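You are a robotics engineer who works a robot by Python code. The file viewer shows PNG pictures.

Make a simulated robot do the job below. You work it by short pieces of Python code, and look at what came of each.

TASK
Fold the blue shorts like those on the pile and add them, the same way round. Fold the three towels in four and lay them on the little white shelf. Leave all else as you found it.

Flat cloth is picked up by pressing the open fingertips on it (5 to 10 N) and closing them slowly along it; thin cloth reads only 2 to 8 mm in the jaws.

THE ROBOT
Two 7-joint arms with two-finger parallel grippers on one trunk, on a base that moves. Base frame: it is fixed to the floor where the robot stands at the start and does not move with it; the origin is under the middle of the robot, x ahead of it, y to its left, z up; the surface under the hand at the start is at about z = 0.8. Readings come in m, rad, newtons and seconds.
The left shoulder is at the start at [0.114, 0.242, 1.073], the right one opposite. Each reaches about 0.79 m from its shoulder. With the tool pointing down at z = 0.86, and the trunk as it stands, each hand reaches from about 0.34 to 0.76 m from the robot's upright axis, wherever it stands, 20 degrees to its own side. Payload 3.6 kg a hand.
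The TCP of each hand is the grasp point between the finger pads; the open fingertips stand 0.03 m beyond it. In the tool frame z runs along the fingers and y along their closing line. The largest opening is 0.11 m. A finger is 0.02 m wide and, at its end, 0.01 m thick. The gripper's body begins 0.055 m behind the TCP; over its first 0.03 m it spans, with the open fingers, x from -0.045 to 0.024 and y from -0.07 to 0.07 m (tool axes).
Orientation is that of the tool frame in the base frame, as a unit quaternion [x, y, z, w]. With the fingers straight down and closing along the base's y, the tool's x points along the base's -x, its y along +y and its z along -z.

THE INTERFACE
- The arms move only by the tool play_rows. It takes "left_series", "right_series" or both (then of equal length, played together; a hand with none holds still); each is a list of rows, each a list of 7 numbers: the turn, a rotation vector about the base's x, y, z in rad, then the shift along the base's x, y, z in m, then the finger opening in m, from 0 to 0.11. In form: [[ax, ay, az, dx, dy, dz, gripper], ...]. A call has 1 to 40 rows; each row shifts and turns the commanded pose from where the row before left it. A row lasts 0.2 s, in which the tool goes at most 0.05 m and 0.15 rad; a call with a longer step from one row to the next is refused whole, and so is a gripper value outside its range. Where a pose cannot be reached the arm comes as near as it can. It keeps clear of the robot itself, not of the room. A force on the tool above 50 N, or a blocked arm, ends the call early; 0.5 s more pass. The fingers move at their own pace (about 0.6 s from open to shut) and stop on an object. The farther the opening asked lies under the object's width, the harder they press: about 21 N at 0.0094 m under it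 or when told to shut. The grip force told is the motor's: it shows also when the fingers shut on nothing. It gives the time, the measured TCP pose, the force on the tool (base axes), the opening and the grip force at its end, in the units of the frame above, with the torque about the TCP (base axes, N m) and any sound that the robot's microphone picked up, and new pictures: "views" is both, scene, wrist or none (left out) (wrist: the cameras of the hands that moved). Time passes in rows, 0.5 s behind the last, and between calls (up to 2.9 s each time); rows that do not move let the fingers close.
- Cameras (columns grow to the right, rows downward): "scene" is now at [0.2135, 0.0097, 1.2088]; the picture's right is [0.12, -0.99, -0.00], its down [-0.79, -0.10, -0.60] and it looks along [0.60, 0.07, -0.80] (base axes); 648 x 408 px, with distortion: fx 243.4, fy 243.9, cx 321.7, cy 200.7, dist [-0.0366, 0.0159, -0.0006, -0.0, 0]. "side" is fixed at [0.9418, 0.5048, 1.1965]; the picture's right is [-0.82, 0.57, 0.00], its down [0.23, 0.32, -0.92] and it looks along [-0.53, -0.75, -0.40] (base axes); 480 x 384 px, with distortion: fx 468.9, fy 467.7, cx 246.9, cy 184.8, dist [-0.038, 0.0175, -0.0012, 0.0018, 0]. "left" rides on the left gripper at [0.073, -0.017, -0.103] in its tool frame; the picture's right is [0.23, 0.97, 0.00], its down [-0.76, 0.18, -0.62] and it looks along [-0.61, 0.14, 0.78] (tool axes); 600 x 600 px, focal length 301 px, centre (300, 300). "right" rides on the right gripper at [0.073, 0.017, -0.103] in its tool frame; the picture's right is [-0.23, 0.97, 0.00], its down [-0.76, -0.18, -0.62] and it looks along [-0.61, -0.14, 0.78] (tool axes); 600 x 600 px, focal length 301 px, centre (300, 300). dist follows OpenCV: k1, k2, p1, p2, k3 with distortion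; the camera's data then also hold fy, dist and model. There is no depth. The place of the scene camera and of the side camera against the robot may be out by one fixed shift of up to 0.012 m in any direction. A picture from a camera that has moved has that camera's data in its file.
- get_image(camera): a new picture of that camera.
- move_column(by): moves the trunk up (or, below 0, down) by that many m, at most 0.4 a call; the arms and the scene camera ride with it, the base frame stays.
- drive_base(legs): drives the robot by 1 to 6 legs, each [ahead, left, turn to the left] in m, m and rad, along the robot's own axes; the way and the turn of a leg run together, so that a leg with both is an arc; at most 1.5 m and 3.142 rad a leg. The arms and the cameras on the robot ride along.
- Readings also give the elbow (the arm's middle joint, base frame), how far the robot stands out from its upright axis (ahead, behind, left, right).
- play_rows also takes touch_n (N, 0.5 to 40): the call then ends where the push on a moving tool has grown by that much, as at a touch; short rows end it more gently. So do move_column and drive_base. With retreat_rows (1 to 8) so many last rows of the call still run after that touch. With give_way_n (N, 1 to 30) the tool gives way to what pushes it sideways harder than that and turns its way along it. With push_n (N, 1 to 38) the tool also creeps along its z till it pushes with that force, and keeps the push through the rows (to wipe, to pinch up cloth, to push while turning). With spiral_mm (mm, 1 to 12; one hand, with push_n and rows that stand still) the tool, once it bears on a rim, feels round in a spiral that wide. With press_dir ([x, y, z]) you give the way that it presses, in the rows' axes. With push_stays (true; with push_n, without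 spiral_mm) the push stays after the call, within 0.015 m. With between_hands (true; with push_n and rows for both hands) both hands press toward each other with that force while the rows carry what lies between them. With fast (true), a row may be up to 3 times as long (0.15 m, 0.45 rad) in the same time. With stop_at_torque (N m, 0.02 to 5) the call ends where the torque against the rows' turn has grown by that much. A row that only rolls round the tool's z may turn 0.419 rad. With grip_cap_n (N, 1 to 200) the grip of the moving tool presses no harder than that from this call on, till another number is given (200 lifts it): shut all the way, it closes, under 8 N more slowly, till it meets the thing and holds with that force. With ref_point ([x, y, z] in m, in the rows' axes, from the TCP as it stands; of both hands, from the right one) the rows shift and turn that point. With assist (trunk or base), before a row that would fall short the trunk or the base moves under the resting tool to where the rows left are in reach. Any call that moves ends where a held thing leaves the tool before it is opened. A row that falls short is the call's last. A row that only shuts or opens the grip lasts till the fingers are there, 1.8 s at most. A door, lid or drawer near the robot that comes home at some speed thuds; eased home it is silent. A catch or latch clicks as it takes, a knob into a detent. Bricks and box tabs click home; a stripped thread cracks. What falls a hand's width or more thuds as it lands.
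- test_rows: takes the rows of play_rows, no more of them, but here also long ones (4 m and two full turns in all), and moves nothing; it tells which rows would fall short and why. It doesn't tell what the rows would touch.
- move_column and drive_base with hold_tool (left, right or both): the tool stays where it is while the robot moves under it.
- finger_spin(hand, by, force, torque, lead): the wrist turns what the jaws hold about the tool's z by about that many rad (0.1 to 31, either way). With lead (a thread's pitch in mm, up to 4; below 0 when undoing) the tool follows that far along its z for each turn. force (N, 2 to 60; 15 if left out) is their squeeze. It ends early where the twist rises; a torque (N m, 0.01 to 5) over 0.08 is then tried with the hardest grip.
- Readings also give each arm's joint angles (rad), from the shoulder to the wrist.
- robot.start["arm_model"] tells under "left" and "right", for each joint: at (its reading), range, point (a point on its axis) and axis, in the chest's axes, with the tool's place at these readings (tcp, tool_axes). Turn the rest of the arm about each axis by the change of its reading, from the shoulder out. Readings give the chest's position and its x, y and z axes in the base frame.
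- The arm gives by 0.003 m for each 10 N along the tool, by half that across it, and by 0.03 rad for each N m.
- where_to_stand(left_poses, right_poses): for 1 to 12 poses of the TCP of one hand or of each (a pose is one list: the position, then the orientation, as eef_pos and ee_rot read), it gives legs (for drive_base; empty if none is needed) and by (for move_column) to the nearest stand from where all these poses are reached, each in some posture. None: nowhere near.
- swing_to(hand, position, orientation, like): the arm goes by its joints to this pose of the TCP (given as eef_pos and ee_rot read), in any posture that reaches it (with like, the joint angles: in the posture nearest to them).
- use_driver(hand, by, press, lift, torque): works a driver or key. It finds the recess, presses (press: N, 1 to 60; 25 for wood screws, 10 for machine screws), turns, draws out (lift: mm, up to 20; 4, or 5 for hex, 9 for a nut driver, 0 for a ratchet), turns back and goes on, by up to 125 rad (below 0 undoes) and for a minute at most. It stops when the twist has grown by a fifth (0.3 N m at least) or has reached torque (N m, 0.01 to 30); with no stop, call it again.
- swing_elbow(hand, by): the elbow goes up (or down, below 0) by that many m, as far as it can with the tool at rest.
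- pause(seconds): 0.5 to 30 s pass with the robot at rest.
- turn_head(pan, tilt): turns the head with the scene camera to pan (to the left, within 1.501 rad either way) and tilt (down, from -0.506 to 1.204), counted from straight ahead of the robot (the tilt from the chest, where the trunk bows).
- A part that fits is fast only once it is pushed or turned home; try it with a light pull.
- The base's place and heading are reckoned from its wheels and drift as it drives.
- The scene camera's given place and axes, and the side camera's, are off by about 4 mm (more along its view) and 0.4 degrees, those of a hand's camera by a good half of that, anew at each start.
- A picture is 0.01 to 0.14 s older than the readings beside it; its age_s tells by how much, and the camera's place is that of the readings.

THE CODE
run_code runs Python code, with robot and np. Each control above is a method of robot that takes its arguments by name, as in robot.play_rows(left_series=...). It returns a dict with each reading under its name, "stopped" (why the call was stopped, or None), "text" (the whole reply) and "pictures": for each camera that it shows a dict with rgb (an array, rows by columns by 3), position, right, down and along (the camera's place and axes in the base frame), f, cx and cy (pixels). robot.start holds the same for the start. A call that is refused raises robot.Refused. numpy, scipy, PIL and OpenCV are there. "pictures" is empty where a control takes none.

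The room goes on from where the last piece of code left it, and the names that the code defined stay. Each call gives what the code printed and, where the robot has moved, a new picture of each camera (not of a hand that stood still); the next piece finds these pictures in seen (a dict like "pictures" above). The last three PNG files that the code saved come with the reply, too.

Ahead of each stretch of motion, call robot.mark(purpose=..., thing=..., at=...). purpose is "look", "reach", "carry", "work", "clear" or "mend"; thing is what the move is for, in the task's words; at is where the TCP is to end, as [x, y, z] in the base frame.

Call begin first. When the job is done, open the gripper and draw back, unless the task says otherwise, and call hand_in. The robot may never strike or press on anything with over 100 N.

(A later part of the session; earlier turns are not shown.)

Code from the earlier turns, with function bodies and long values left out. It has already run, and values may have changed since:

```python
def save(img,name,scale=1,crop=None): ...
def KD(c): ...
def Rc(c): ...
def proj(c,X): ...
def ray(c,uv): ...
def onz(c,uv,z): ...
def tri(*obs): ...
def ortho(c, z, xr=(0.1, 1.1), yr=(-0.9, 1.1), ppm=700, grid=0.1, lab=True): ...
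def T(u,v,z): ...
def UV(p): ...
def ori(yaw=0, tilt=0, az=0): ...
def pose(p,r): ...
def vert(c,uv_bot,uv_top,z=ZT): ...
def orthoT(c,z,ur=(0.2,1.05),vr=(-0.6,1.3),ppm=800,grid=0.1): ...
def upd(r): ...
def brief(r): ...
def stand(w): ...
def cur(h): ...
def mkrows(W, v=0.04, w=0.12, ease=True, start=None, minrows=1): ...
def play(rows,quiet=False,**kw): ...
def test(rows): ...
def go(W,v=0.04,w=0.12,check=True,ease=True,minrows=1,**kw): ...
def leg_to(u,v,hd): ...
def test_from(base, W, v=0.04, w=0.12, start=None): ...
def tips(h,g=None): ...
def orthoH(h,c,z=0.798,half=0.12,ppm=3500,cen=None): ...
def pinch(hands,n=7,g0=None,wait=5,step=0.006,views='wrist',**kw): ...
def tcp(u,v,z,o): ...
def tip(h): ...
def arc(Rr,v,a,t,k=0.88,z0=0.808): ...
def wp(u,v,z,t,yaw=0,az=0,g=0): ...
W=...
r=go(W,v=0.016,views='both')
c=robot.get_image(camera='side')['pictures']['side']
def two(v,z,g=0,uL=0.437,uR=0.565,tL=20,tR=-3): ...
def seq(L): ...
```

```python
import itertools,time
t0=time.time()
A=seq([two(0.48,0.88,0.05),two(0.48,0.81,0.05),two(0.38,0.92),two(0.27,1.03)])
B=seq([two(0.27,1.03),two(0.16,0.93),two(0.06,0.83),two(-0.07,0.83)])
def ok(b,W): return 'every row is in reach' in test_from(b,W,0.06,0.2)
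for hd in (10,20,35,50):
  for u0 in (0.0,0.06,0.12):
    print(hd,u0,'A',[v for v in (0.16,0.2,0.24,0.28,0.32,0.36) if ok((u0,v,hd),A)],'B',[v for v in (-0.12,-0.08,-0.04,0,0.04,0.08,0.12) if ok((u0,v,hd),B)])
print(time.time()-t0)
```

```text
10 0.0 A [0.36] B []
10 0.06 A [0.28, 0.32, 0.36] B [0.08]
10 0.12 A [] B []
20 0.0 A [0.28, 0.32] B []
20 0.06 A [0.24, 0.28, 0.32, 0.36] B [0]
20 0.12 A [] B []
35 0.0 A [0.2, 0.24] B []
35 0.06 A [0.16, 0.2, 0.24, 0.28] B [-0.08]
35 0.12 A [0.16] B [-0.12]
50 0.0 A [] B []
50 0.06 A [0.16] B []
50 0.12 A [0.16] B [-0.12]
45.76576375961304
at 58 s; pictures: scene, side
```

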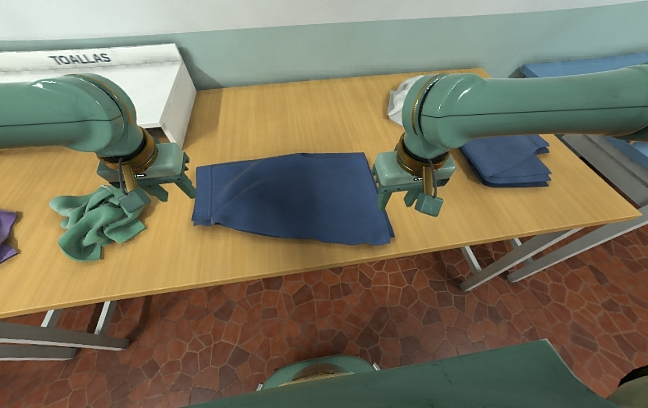

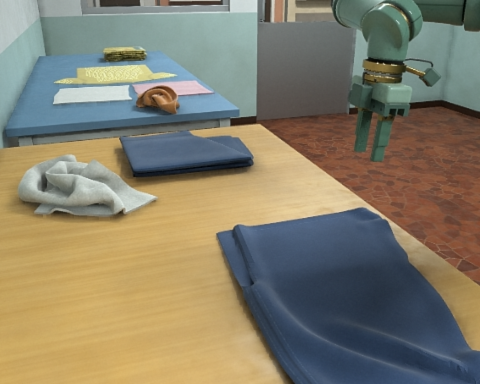

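```python
robot.mark(purpose="reach",thing="blue shorts",at=list(two(0.48,0.815)['right'][0]))
r=brief(robot.drive_base(legs=[leg_to(0.05,0.29,20)]))
S=r['pictures']['scene']
save(orthoT(S,0.81,(0.2,0.8),(-0.1,0.7),1500,0.05),'b.png')
r=go(seq([two(0.48,0.885,0.05),two(0.48,0.84,0.05)]),v=0.035,views='both')
save(np.hstack([orthoH('left',r['pictures']['left'],0.81)[:830,:830],orthoH('right',r['pictures']['right'],0.815)[:830,:830]]),'a.png')
```

```text
t=61.0 stop=None
 left uvz=[0.4223 0.6612 0.9583] F=[ 0.3  0.6 -0.5] w=0.0435 gf=0.0
 right uvz=[0.4922 0.2493 0.9586] F=[-0.1  0.1  0.2] w=0.0438 gf=0.1
 base uv=[0.0488 0.292 ] head=20.2 chest=[0.1844, 0.2694, 1.1765]
t=63.4 stop=None
 left uvz=[0.4276 0.4799 0.8661] F=[-0.2 -0.1 -0.3] w=0.0496 gf=0.0
 right uvz=[0.5661 0.4804 0.8682] F=[ 0.6  0.3 -0.2] w=0.0498 gf=0.0
 base uv=[0.0487 0.292 ] head=20.2 chest=[0.1846, 0.2696, 1.1765]
 left joints allow a turn about the tool's z of: [5.236, -1.047]
 right joints allow a turn about the tool's z of: [1.222, -4.887]
at 63 s; pictures: scene, right, left, side, b.png, a.png
```

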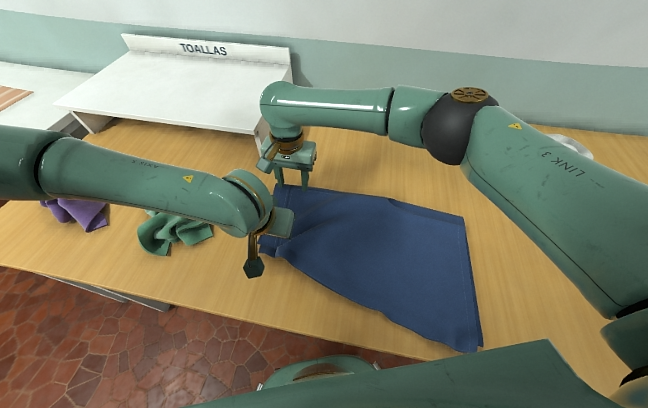

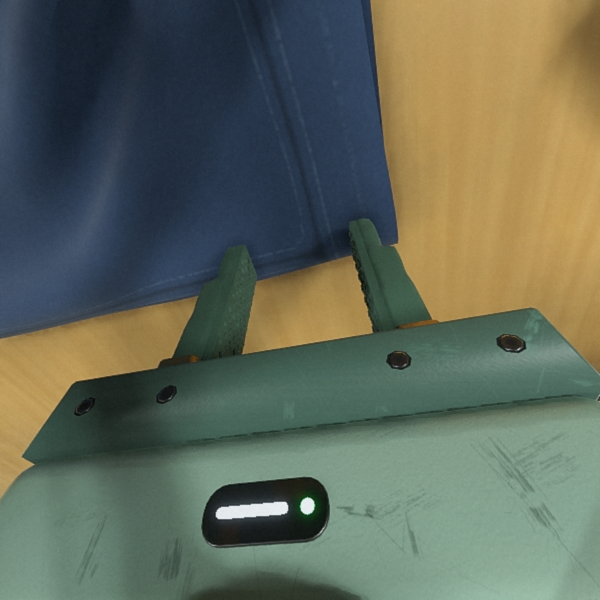

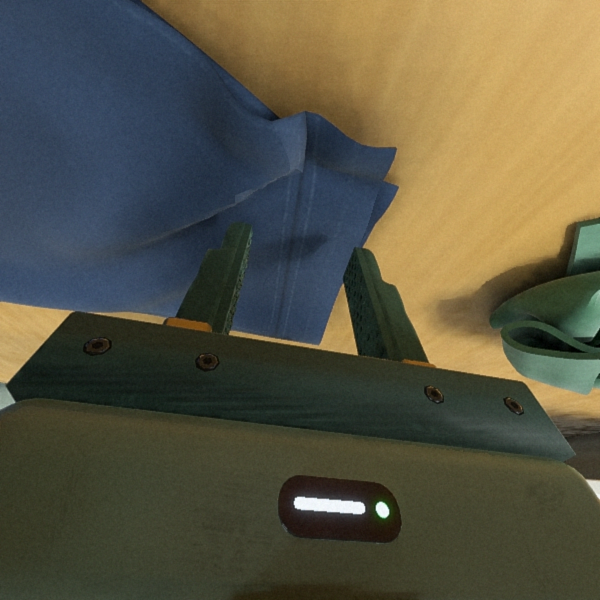

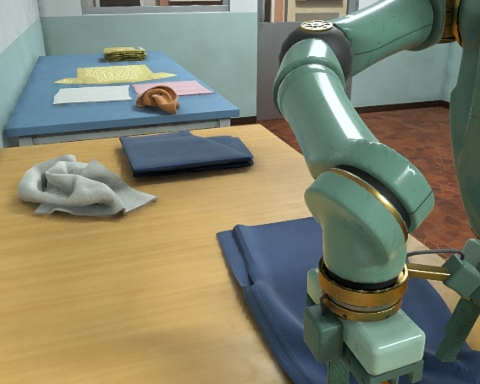

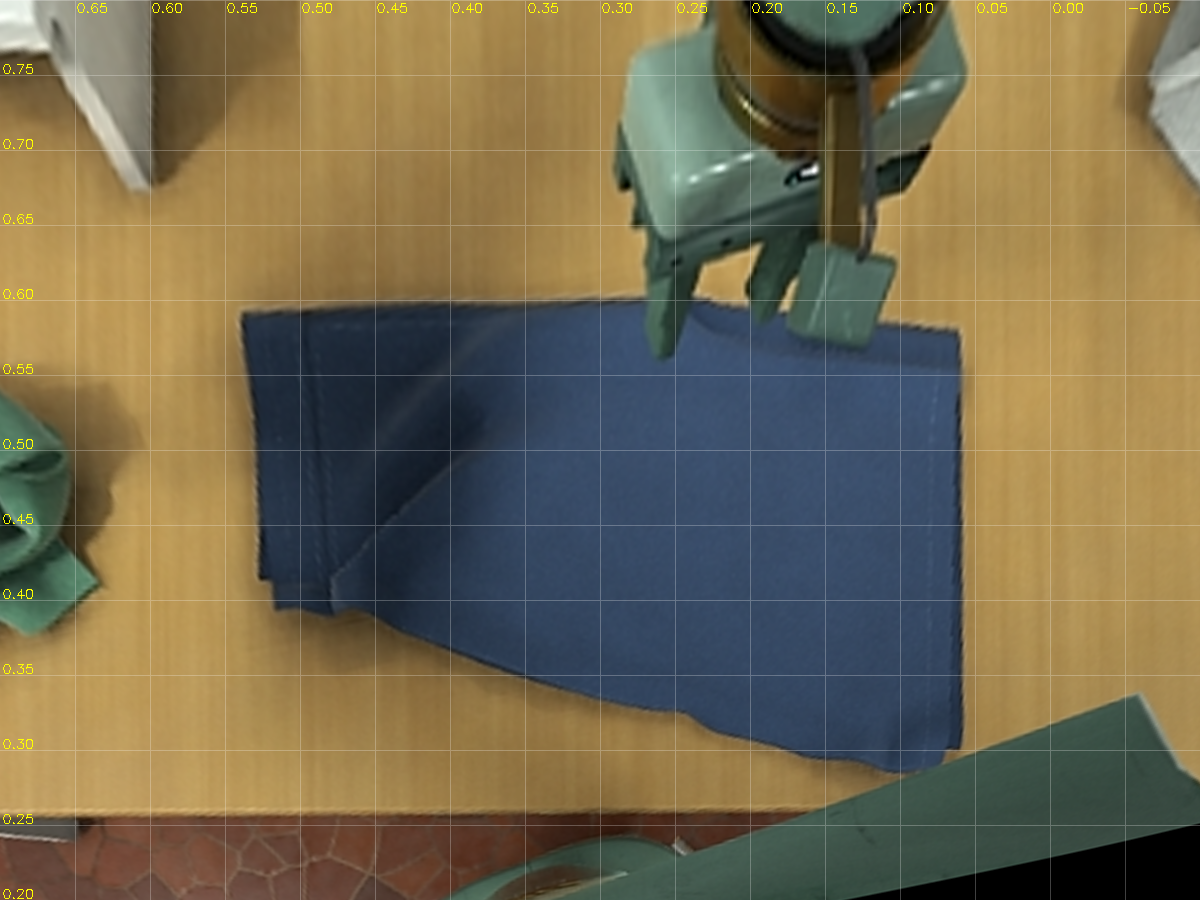

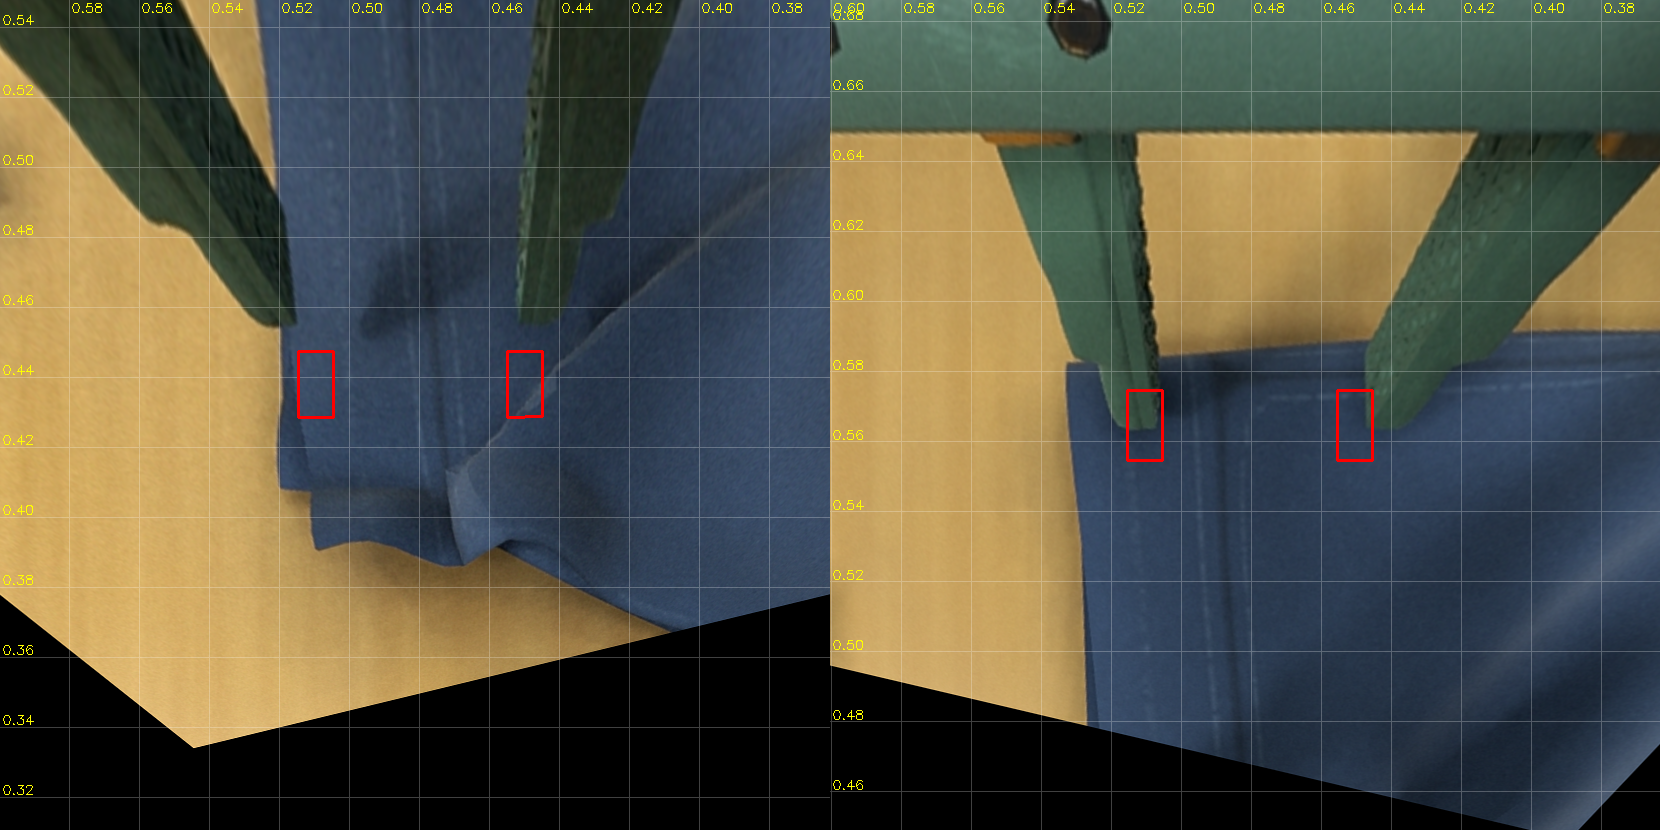

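```python
r=go({'left':[wp(0.434,0.475,0.820,20,g=0.05)],'right':[wp(0.561,0.486,0.820,-3,g=0.05)]},v=0.012,quiet=True)
r=pinch(['left','right'],n=8,wait=3,views='both')
save(np.hstack([r['pictures']['left']['rgb'][100:400,150:450],r['pictures']['right']['rgb'][100:400,150:450]]),'a.png',2.7)
save(orthoT(r['pictures']['scene'],0.81,(0.2,0.8),(-0.1,0.7),1500,0.05),'b.png')
```

```text
t=68.6 stop=None
 left uvz=[0.4253 0.4755 0.8387] F=[2.9 0.5 8. ] w=0.0101 gf=19.7
 right uvz=[0.562  0.4859 0.839 ] F=[-0.9  0.7  8.3] w=0.0104 gf=19.5
 base uv=[0.0488 0.292 ] head=20.2 chest=[0.1836, 0.2697, 1.1766]
 left_mean force: [1.24, 0.94, 6.66]
 right_mean force: [-0.31, 0.63, 6.58]
 left joints allow a turn about the tool's z of: [5.236, -1.222]
 right joints allow a turn about the tool's z of: [1.222, -4.887]
at 69 s; pictures: scene, right, left, side, a.png, b.png
```

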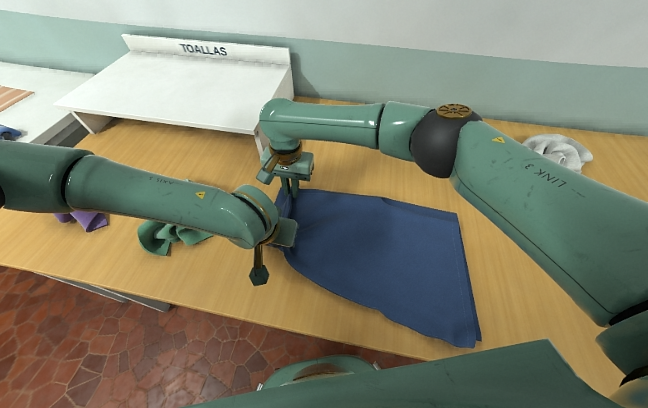

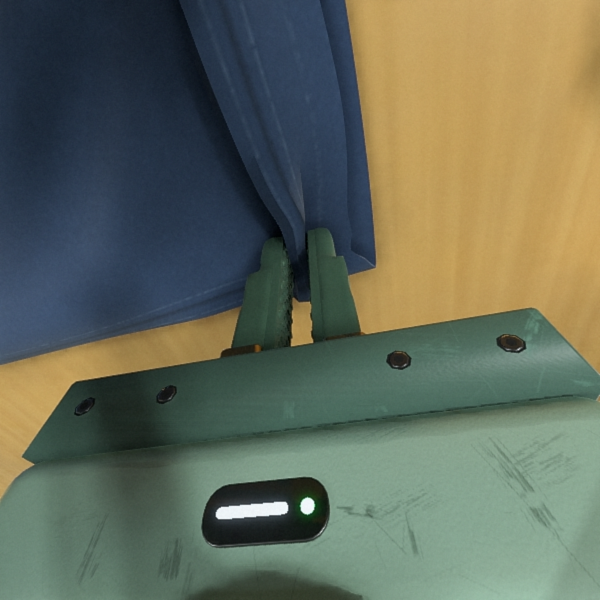

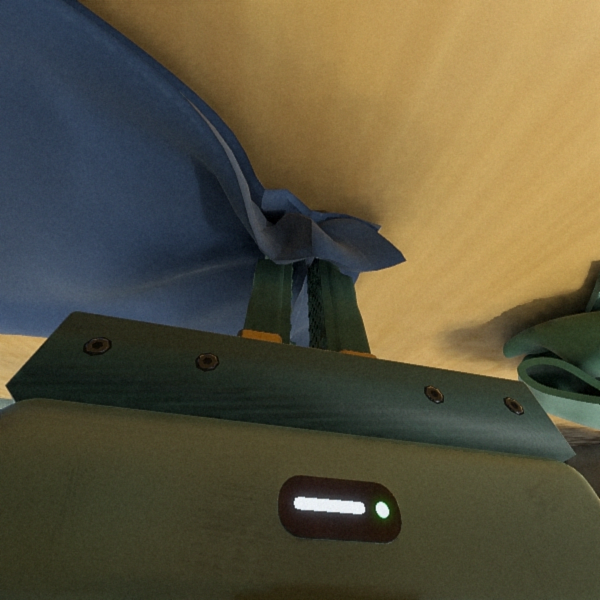

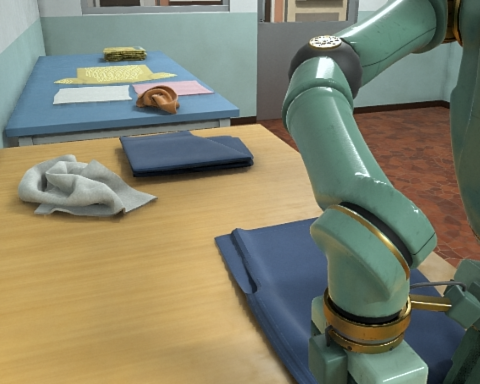

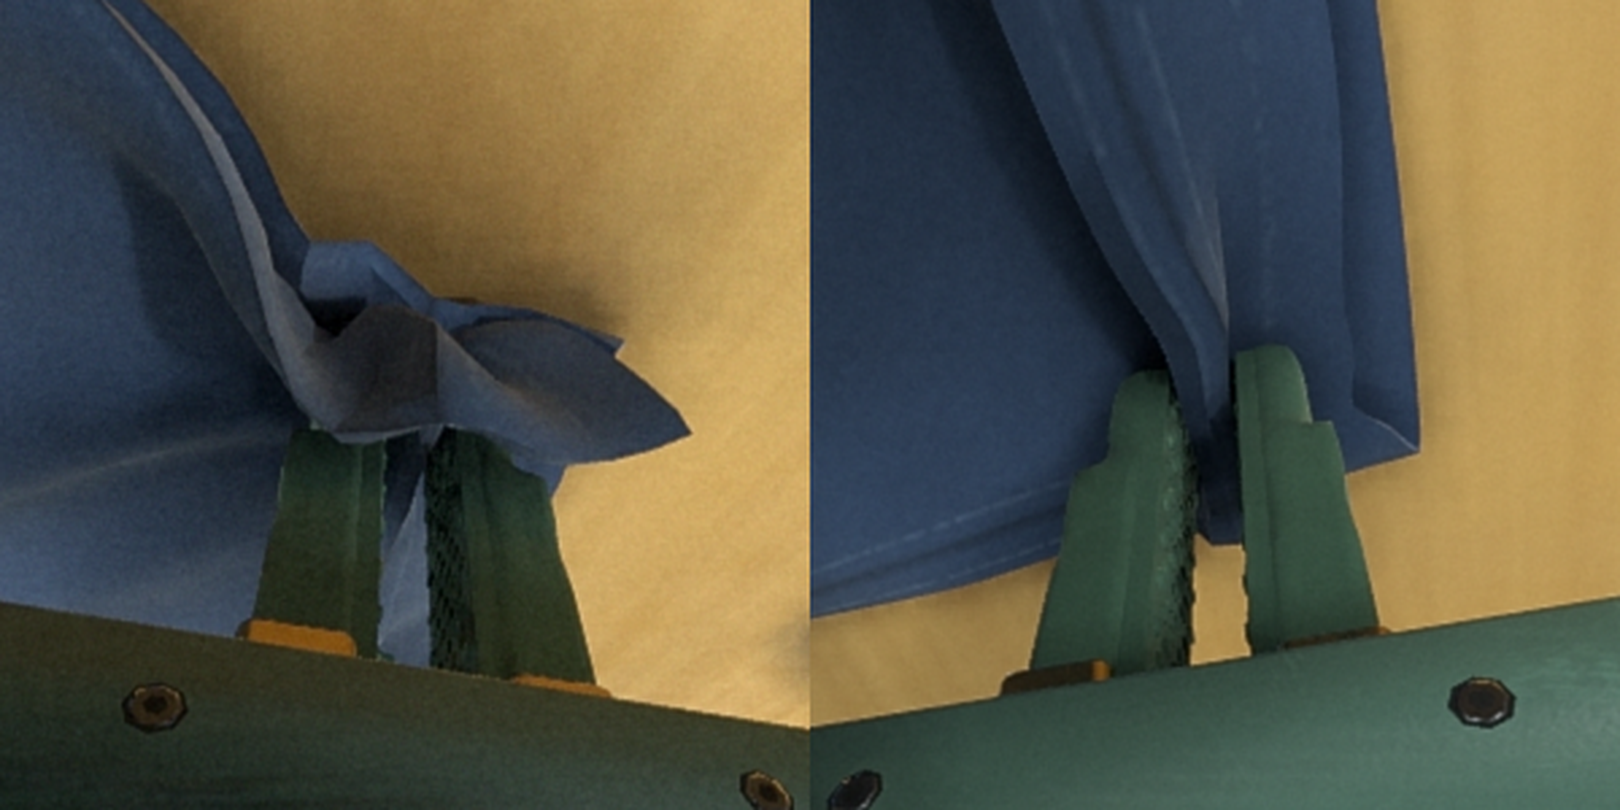

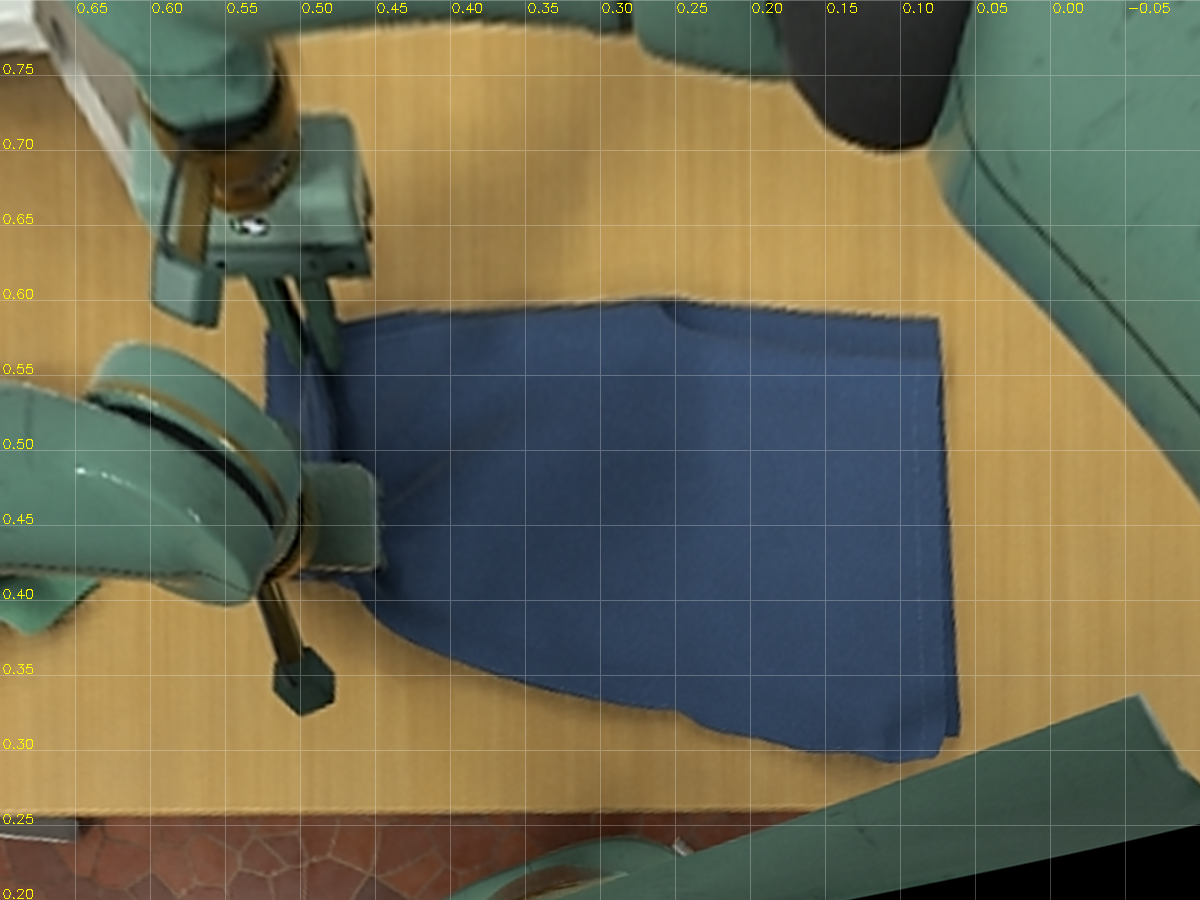

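```python
def two(v,z,g=0,uL=0.434,uR=0.561,tL=20,tR=-3,dv=0.011): return {'left':wp(uL,v-dv/2,z,tL,g=g),'right':wp(uR,v+dv/2,z,tR,g=g)}
robot.mark(purpose="work",thing="blue shorts",at=list(two(0.06,0.835)['right'][0]))
r=go(seq([two(0.47,0.84),two(0.43,0.89),two(0.385,0.935)]),v=0.022,views='both')
save(r['pictures']['scene']['rgb'],'a.png',4,(150,100,500,380))
```

```text
t=71.0 stop=None
 left uvz=[0.4236 0.3791 0.9578] F=[ 1.7  0.2 -0.8] w=0.0088 gf=17.2
 right uvz=[0.5625 0.3899 0.9597] F=[-1.   0.8 -0.5] w=0.0099 gf=19.0
 base uv=[0.0487 0.292 ] head=20.2 chest=[0.185, 0.2695, 1.1766]
 left joints allow a turn about the tool's z of: [5.236, -0.873]
 right joints allow a turn about the tool's z of: [1.571, -5.585]
at 71 s; pictures: scene, right, left, side, a.png
```

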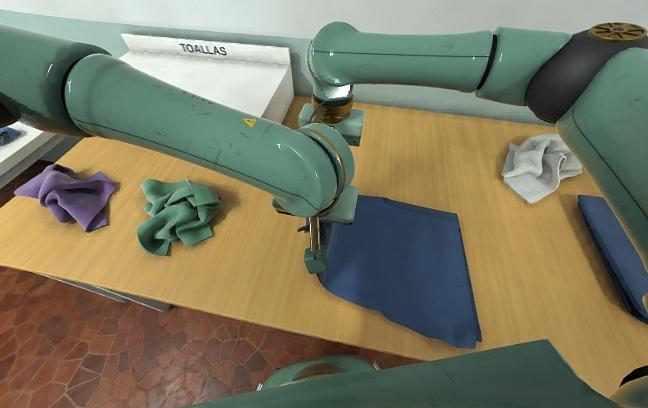

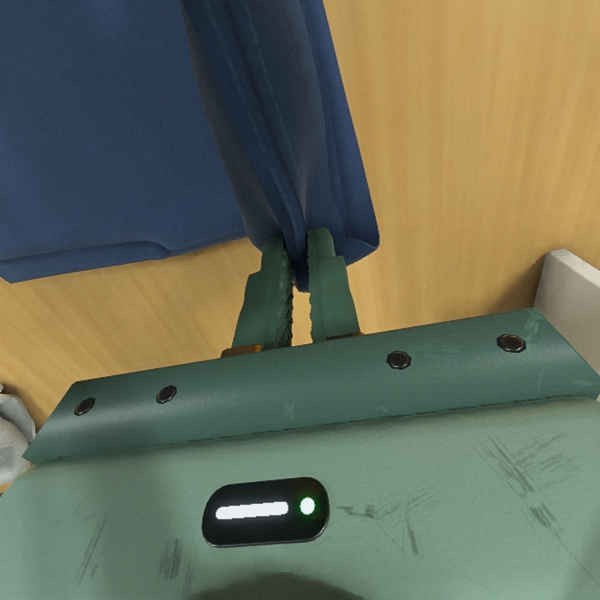

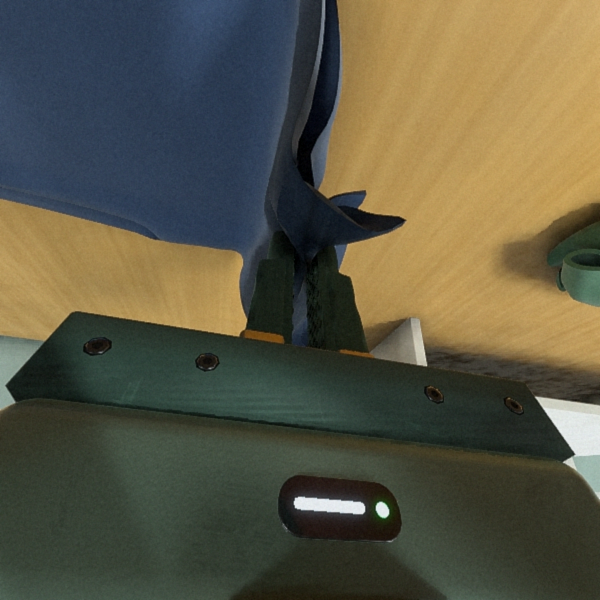

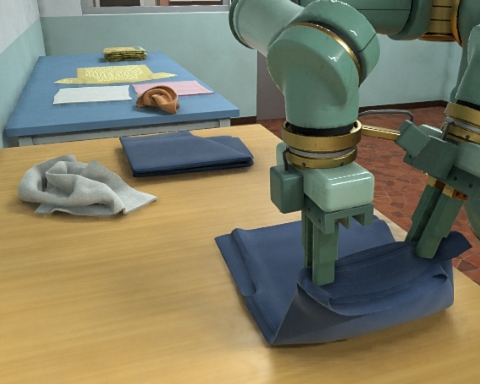

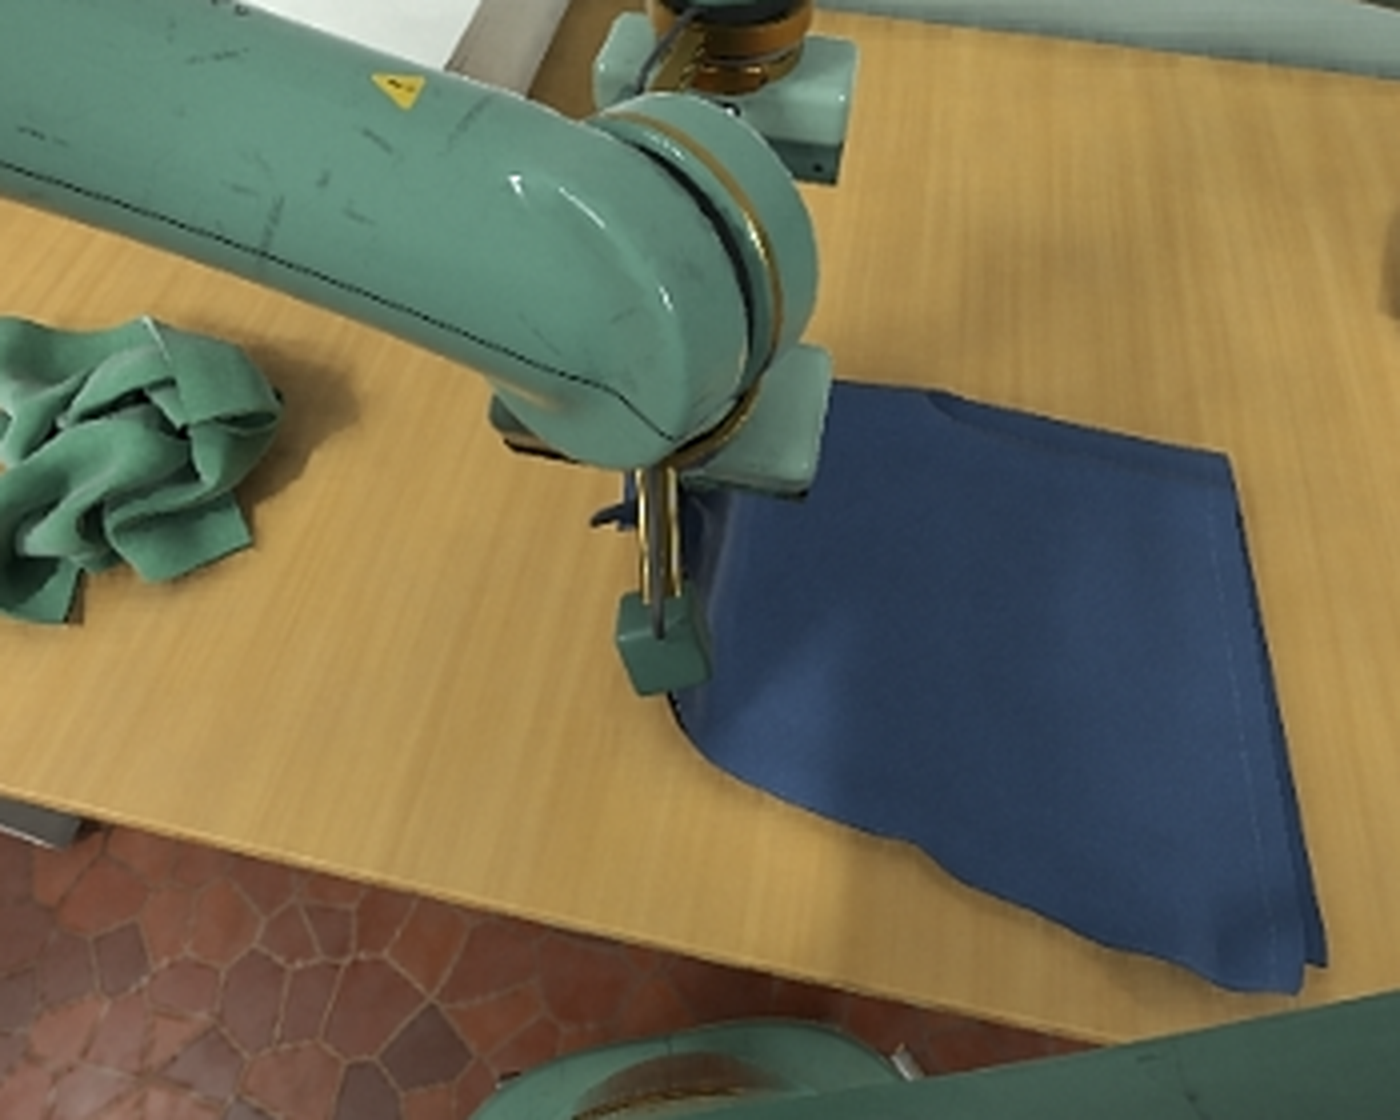

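```python
r=go(seq([two(0.32,0.99,uL=0.437,uR=0.564),two(0.265,1.012,uL=0.44,uR=0.567)]),v=0.025,quiet=True)
B=seq([two(0.265,1.012,uL=0.44,uR=0.567),two(0.16,0.92,uL=0.445,uR=0.572),two(0.06,0.838,uL=0.45,uR=0.577),two(-0.06,0.825,uL=0.45,uR=0.577)])
for b in [(0.06,0.0,20),(0.06,0.02,18),(0.07,0.0,20),(0.07,0.02,18),(0.06,-0.02,22),(0.07,-0.03,25),(0.08,-0.03,25)]: print(b,test_from(b,B)[:200])
```

```text
(0.06, 0.0, 20) every row is in reach
(0.06, 0.02, 18) every row is in reach
(0.07, 0.0, 20) every row is in reach
(0.07, 0.02, 18) every row is in reach
(0.06, -0.02, 22) every row is in reach
(0.07, -0.03, 25) every row is in reach
(0.08, -0.03, 25) every row is in reach
at 76 s; pictures: scene, right, left, side
```

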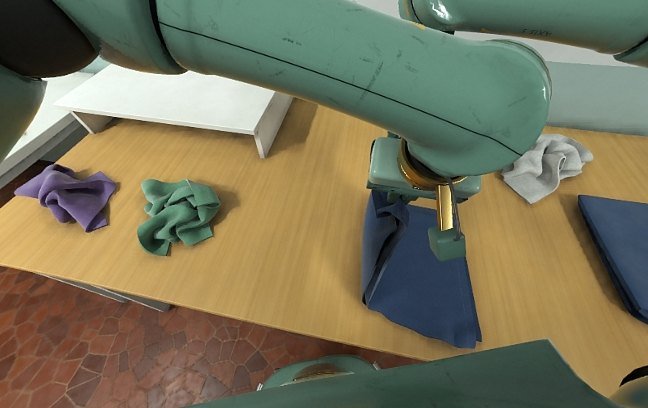

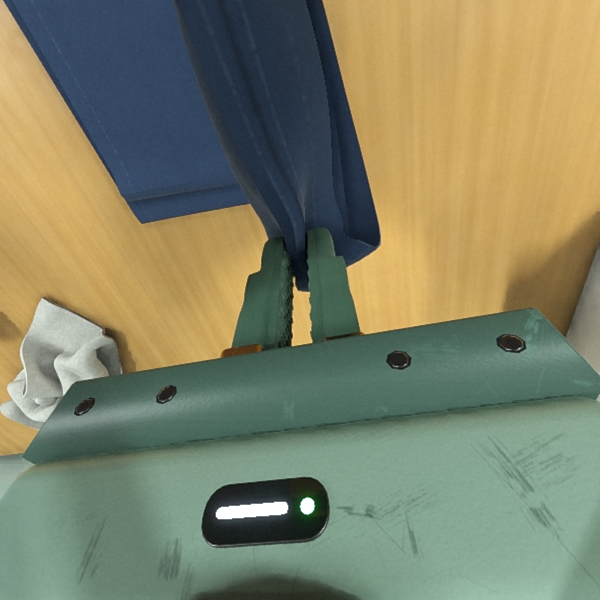

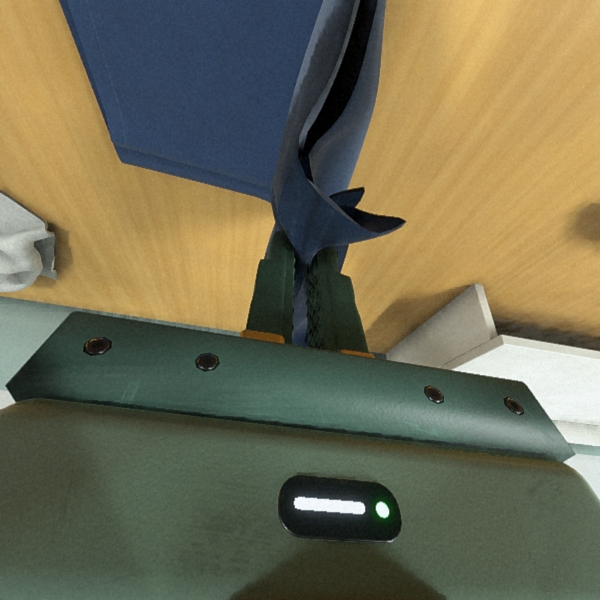

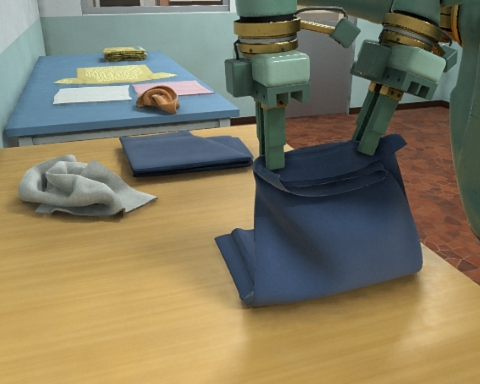

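```python
print([UV(onz(seen['side'],uv,0.805)) for uv in [(249,307),(421,270)]])
r=brief(robot.drive_base(legs=[leg_to(0.065,0.012,19)],hold_tool='both'))
r=go(seq([two(0.21,0.965,uL=0.443,uR=0.57),two(0.14,0.90,uL=0.446,uR=0.573),two(0.085,0.855,uL=0.449,uR=0.576),two(0.065,0.842,uL=0.45,uR=0.577)]),v=0.022,views='both')
c=robot.get_image(camera='side')['pictures']['side']
save(c['rgb'],'a.png',4,(130,100,480,384))
save(orthoT(r['pictures']['scene'],0.815,(0.2,0.8),(-0.2,0.5),1500,0.05),'b.png')
save(orthoT(c,0.815,(0.2,0.8),(-0.2,0.5),1500,0.05),'c.png')
```

```text
[array([0.601 , 0.2712, 0.805 ]), array([0.3306, 0.2728, 0.805 ])]
t=85.6 stop=None
 left uvz=[0.4308 0.255  1.0386] F=[ 2.7 -0.1 -0.5] w=0.0090 gf=17.5
 right uvz=[0.5685 0.2664 1.0404] F=[-2.4  0.9 -0.5] w=0.0099 gf=19.3
 base uv=[0.0642 0.003 ] head=19.2 chest=[0.1211, -0.0089, 1.1768]
t=89.3 stop=None
 left uvz=[0.44   0.0586 0.8684] F=[1.  0.4 0.2] w=0.0088 gf=17.6
 right uvz=[0.5782 0.0706 0.8699] F=[-0.4  0.8  0.4] w=0.0099 gf=19.3
 base uv=[0.0642 0.003 ] head=19.2 chest=[0.1212, -0.0092, 1.1768]
 left joints allow a turn about the tool's z of: [5.236, -0.873]
 right joints allow a turn about the tool's z of: [1.571, -5.061]
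at 90 s; pictures: scene, right, left, side, a.png, b.png, c.png
```

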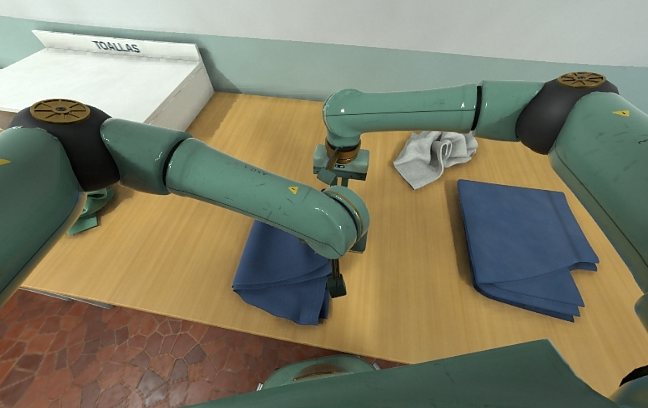

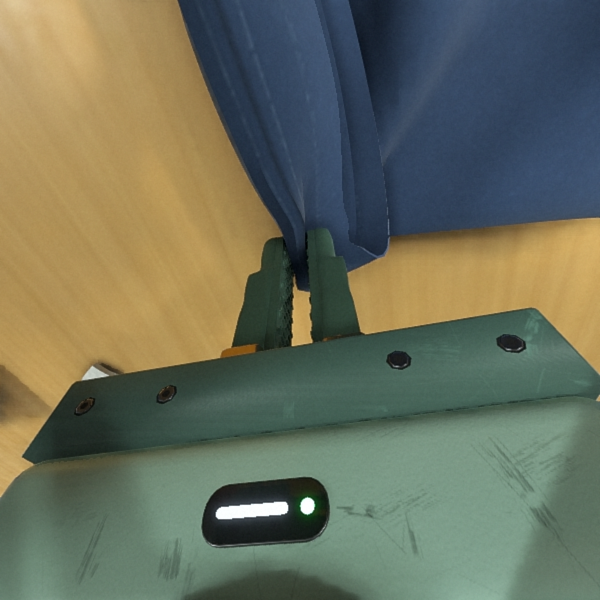

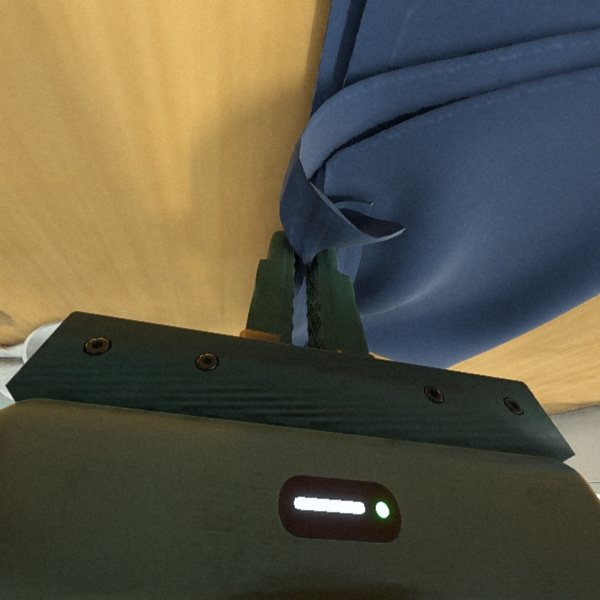

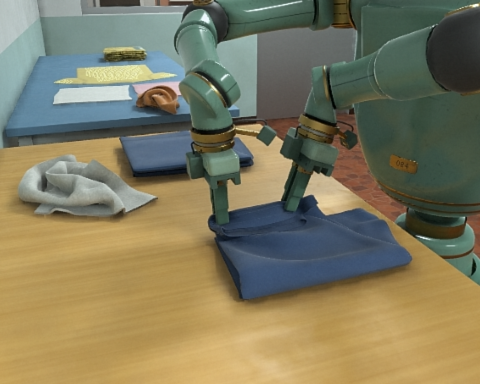

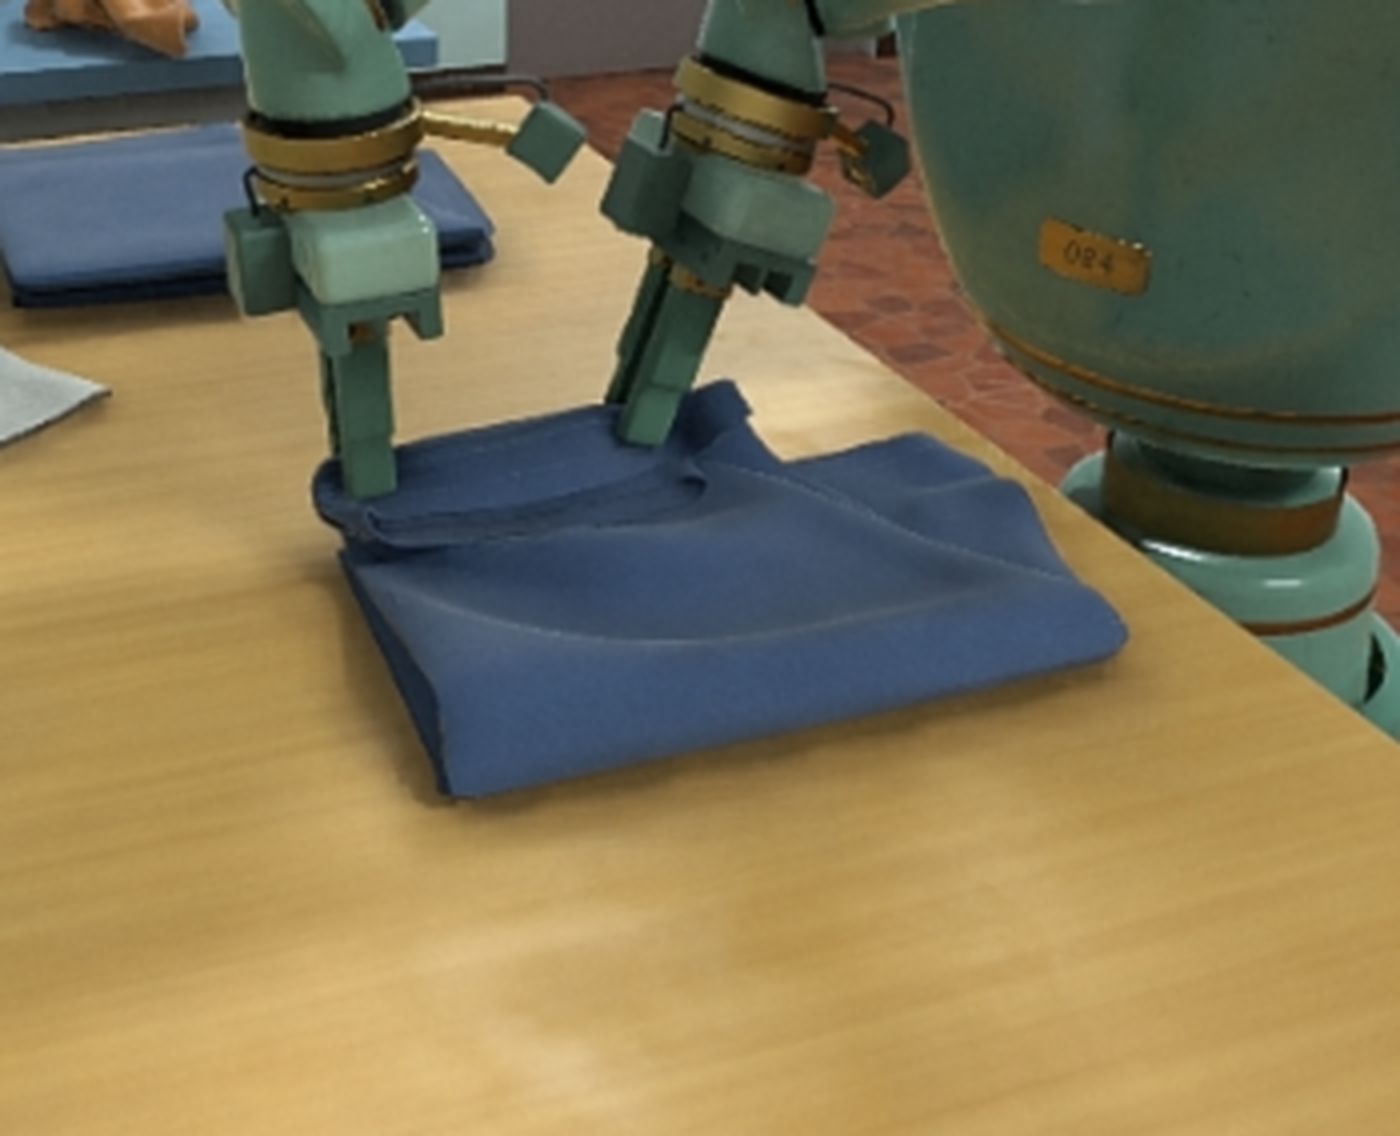

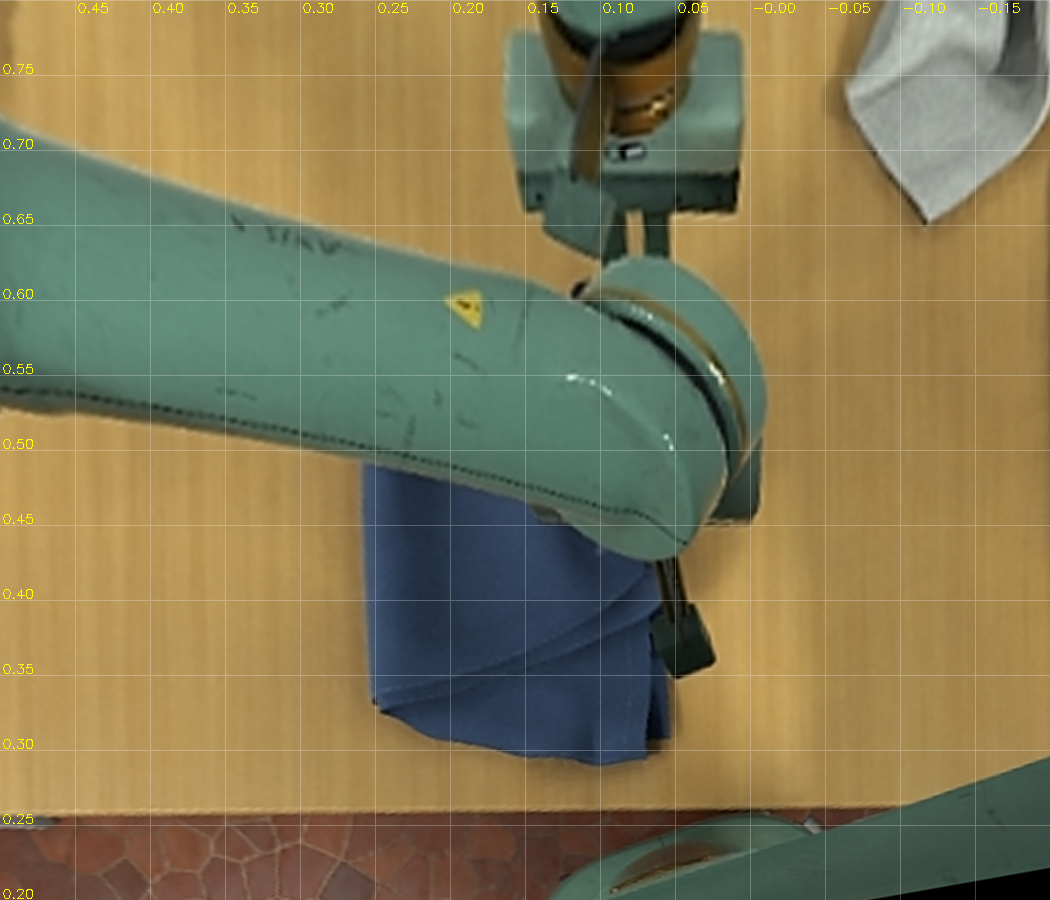

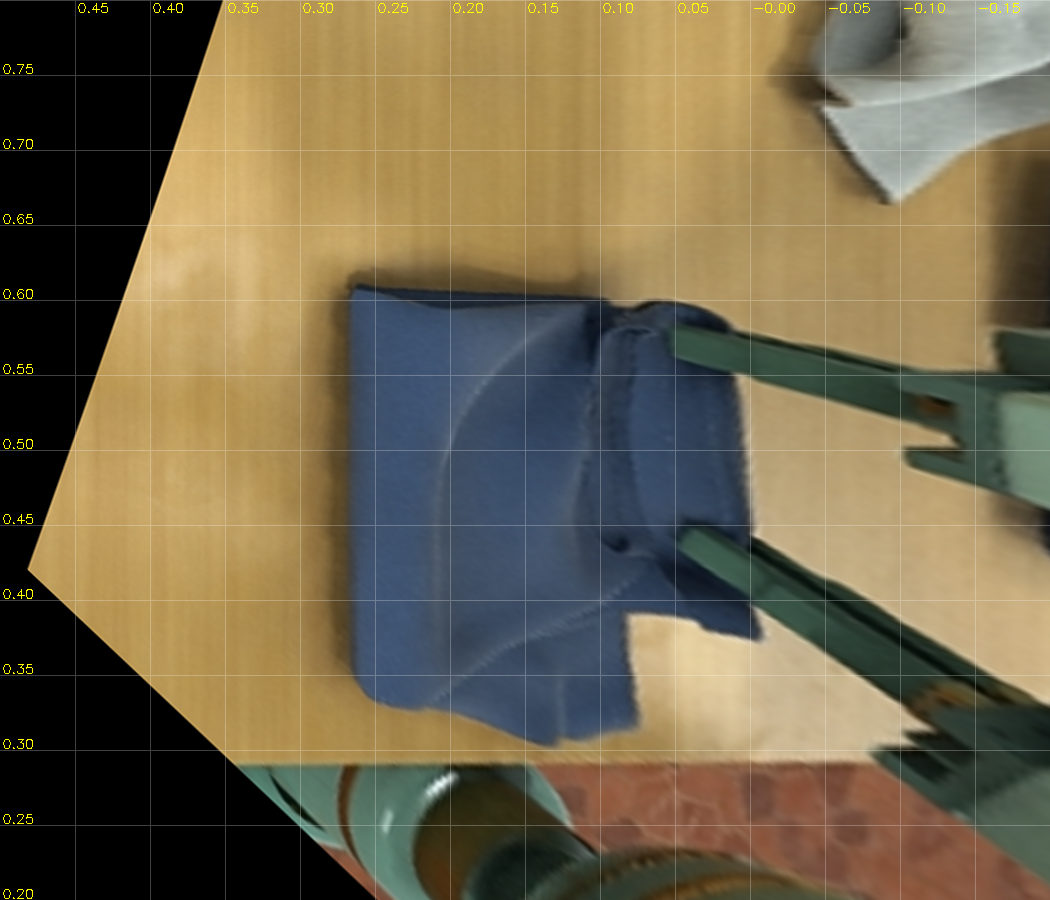

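```python
k=dict(uL=0.452,uR=0.572)
r=go(seq([two(0.068,0.846,0.06,**k),two(0.074,0.846,0.11,**k)]),v=0.004,minrows=4,quiet=True)
def two2(v,zL,zR,g): 
    d=two(v,zL,g,**k); d['right']=two(v,zR,g,**k)['right']; return d
W=seq([two2(0.072,0.830,0.827,0.11),two2(0.04,0.828,0.825,0.11),two2(-0.02,0.824,0.821,0.11),two2(-0.07,0.817,0.814,0.10),two2(-0.078,0.84,0.84,0.09),two2(-0.04,0.92,0.92,0.07)])
rows=mkrows(W,0.016); print(test(rows))
```

```text
every row is in reach
at 92 s; pictures: scene, right, left, side
```

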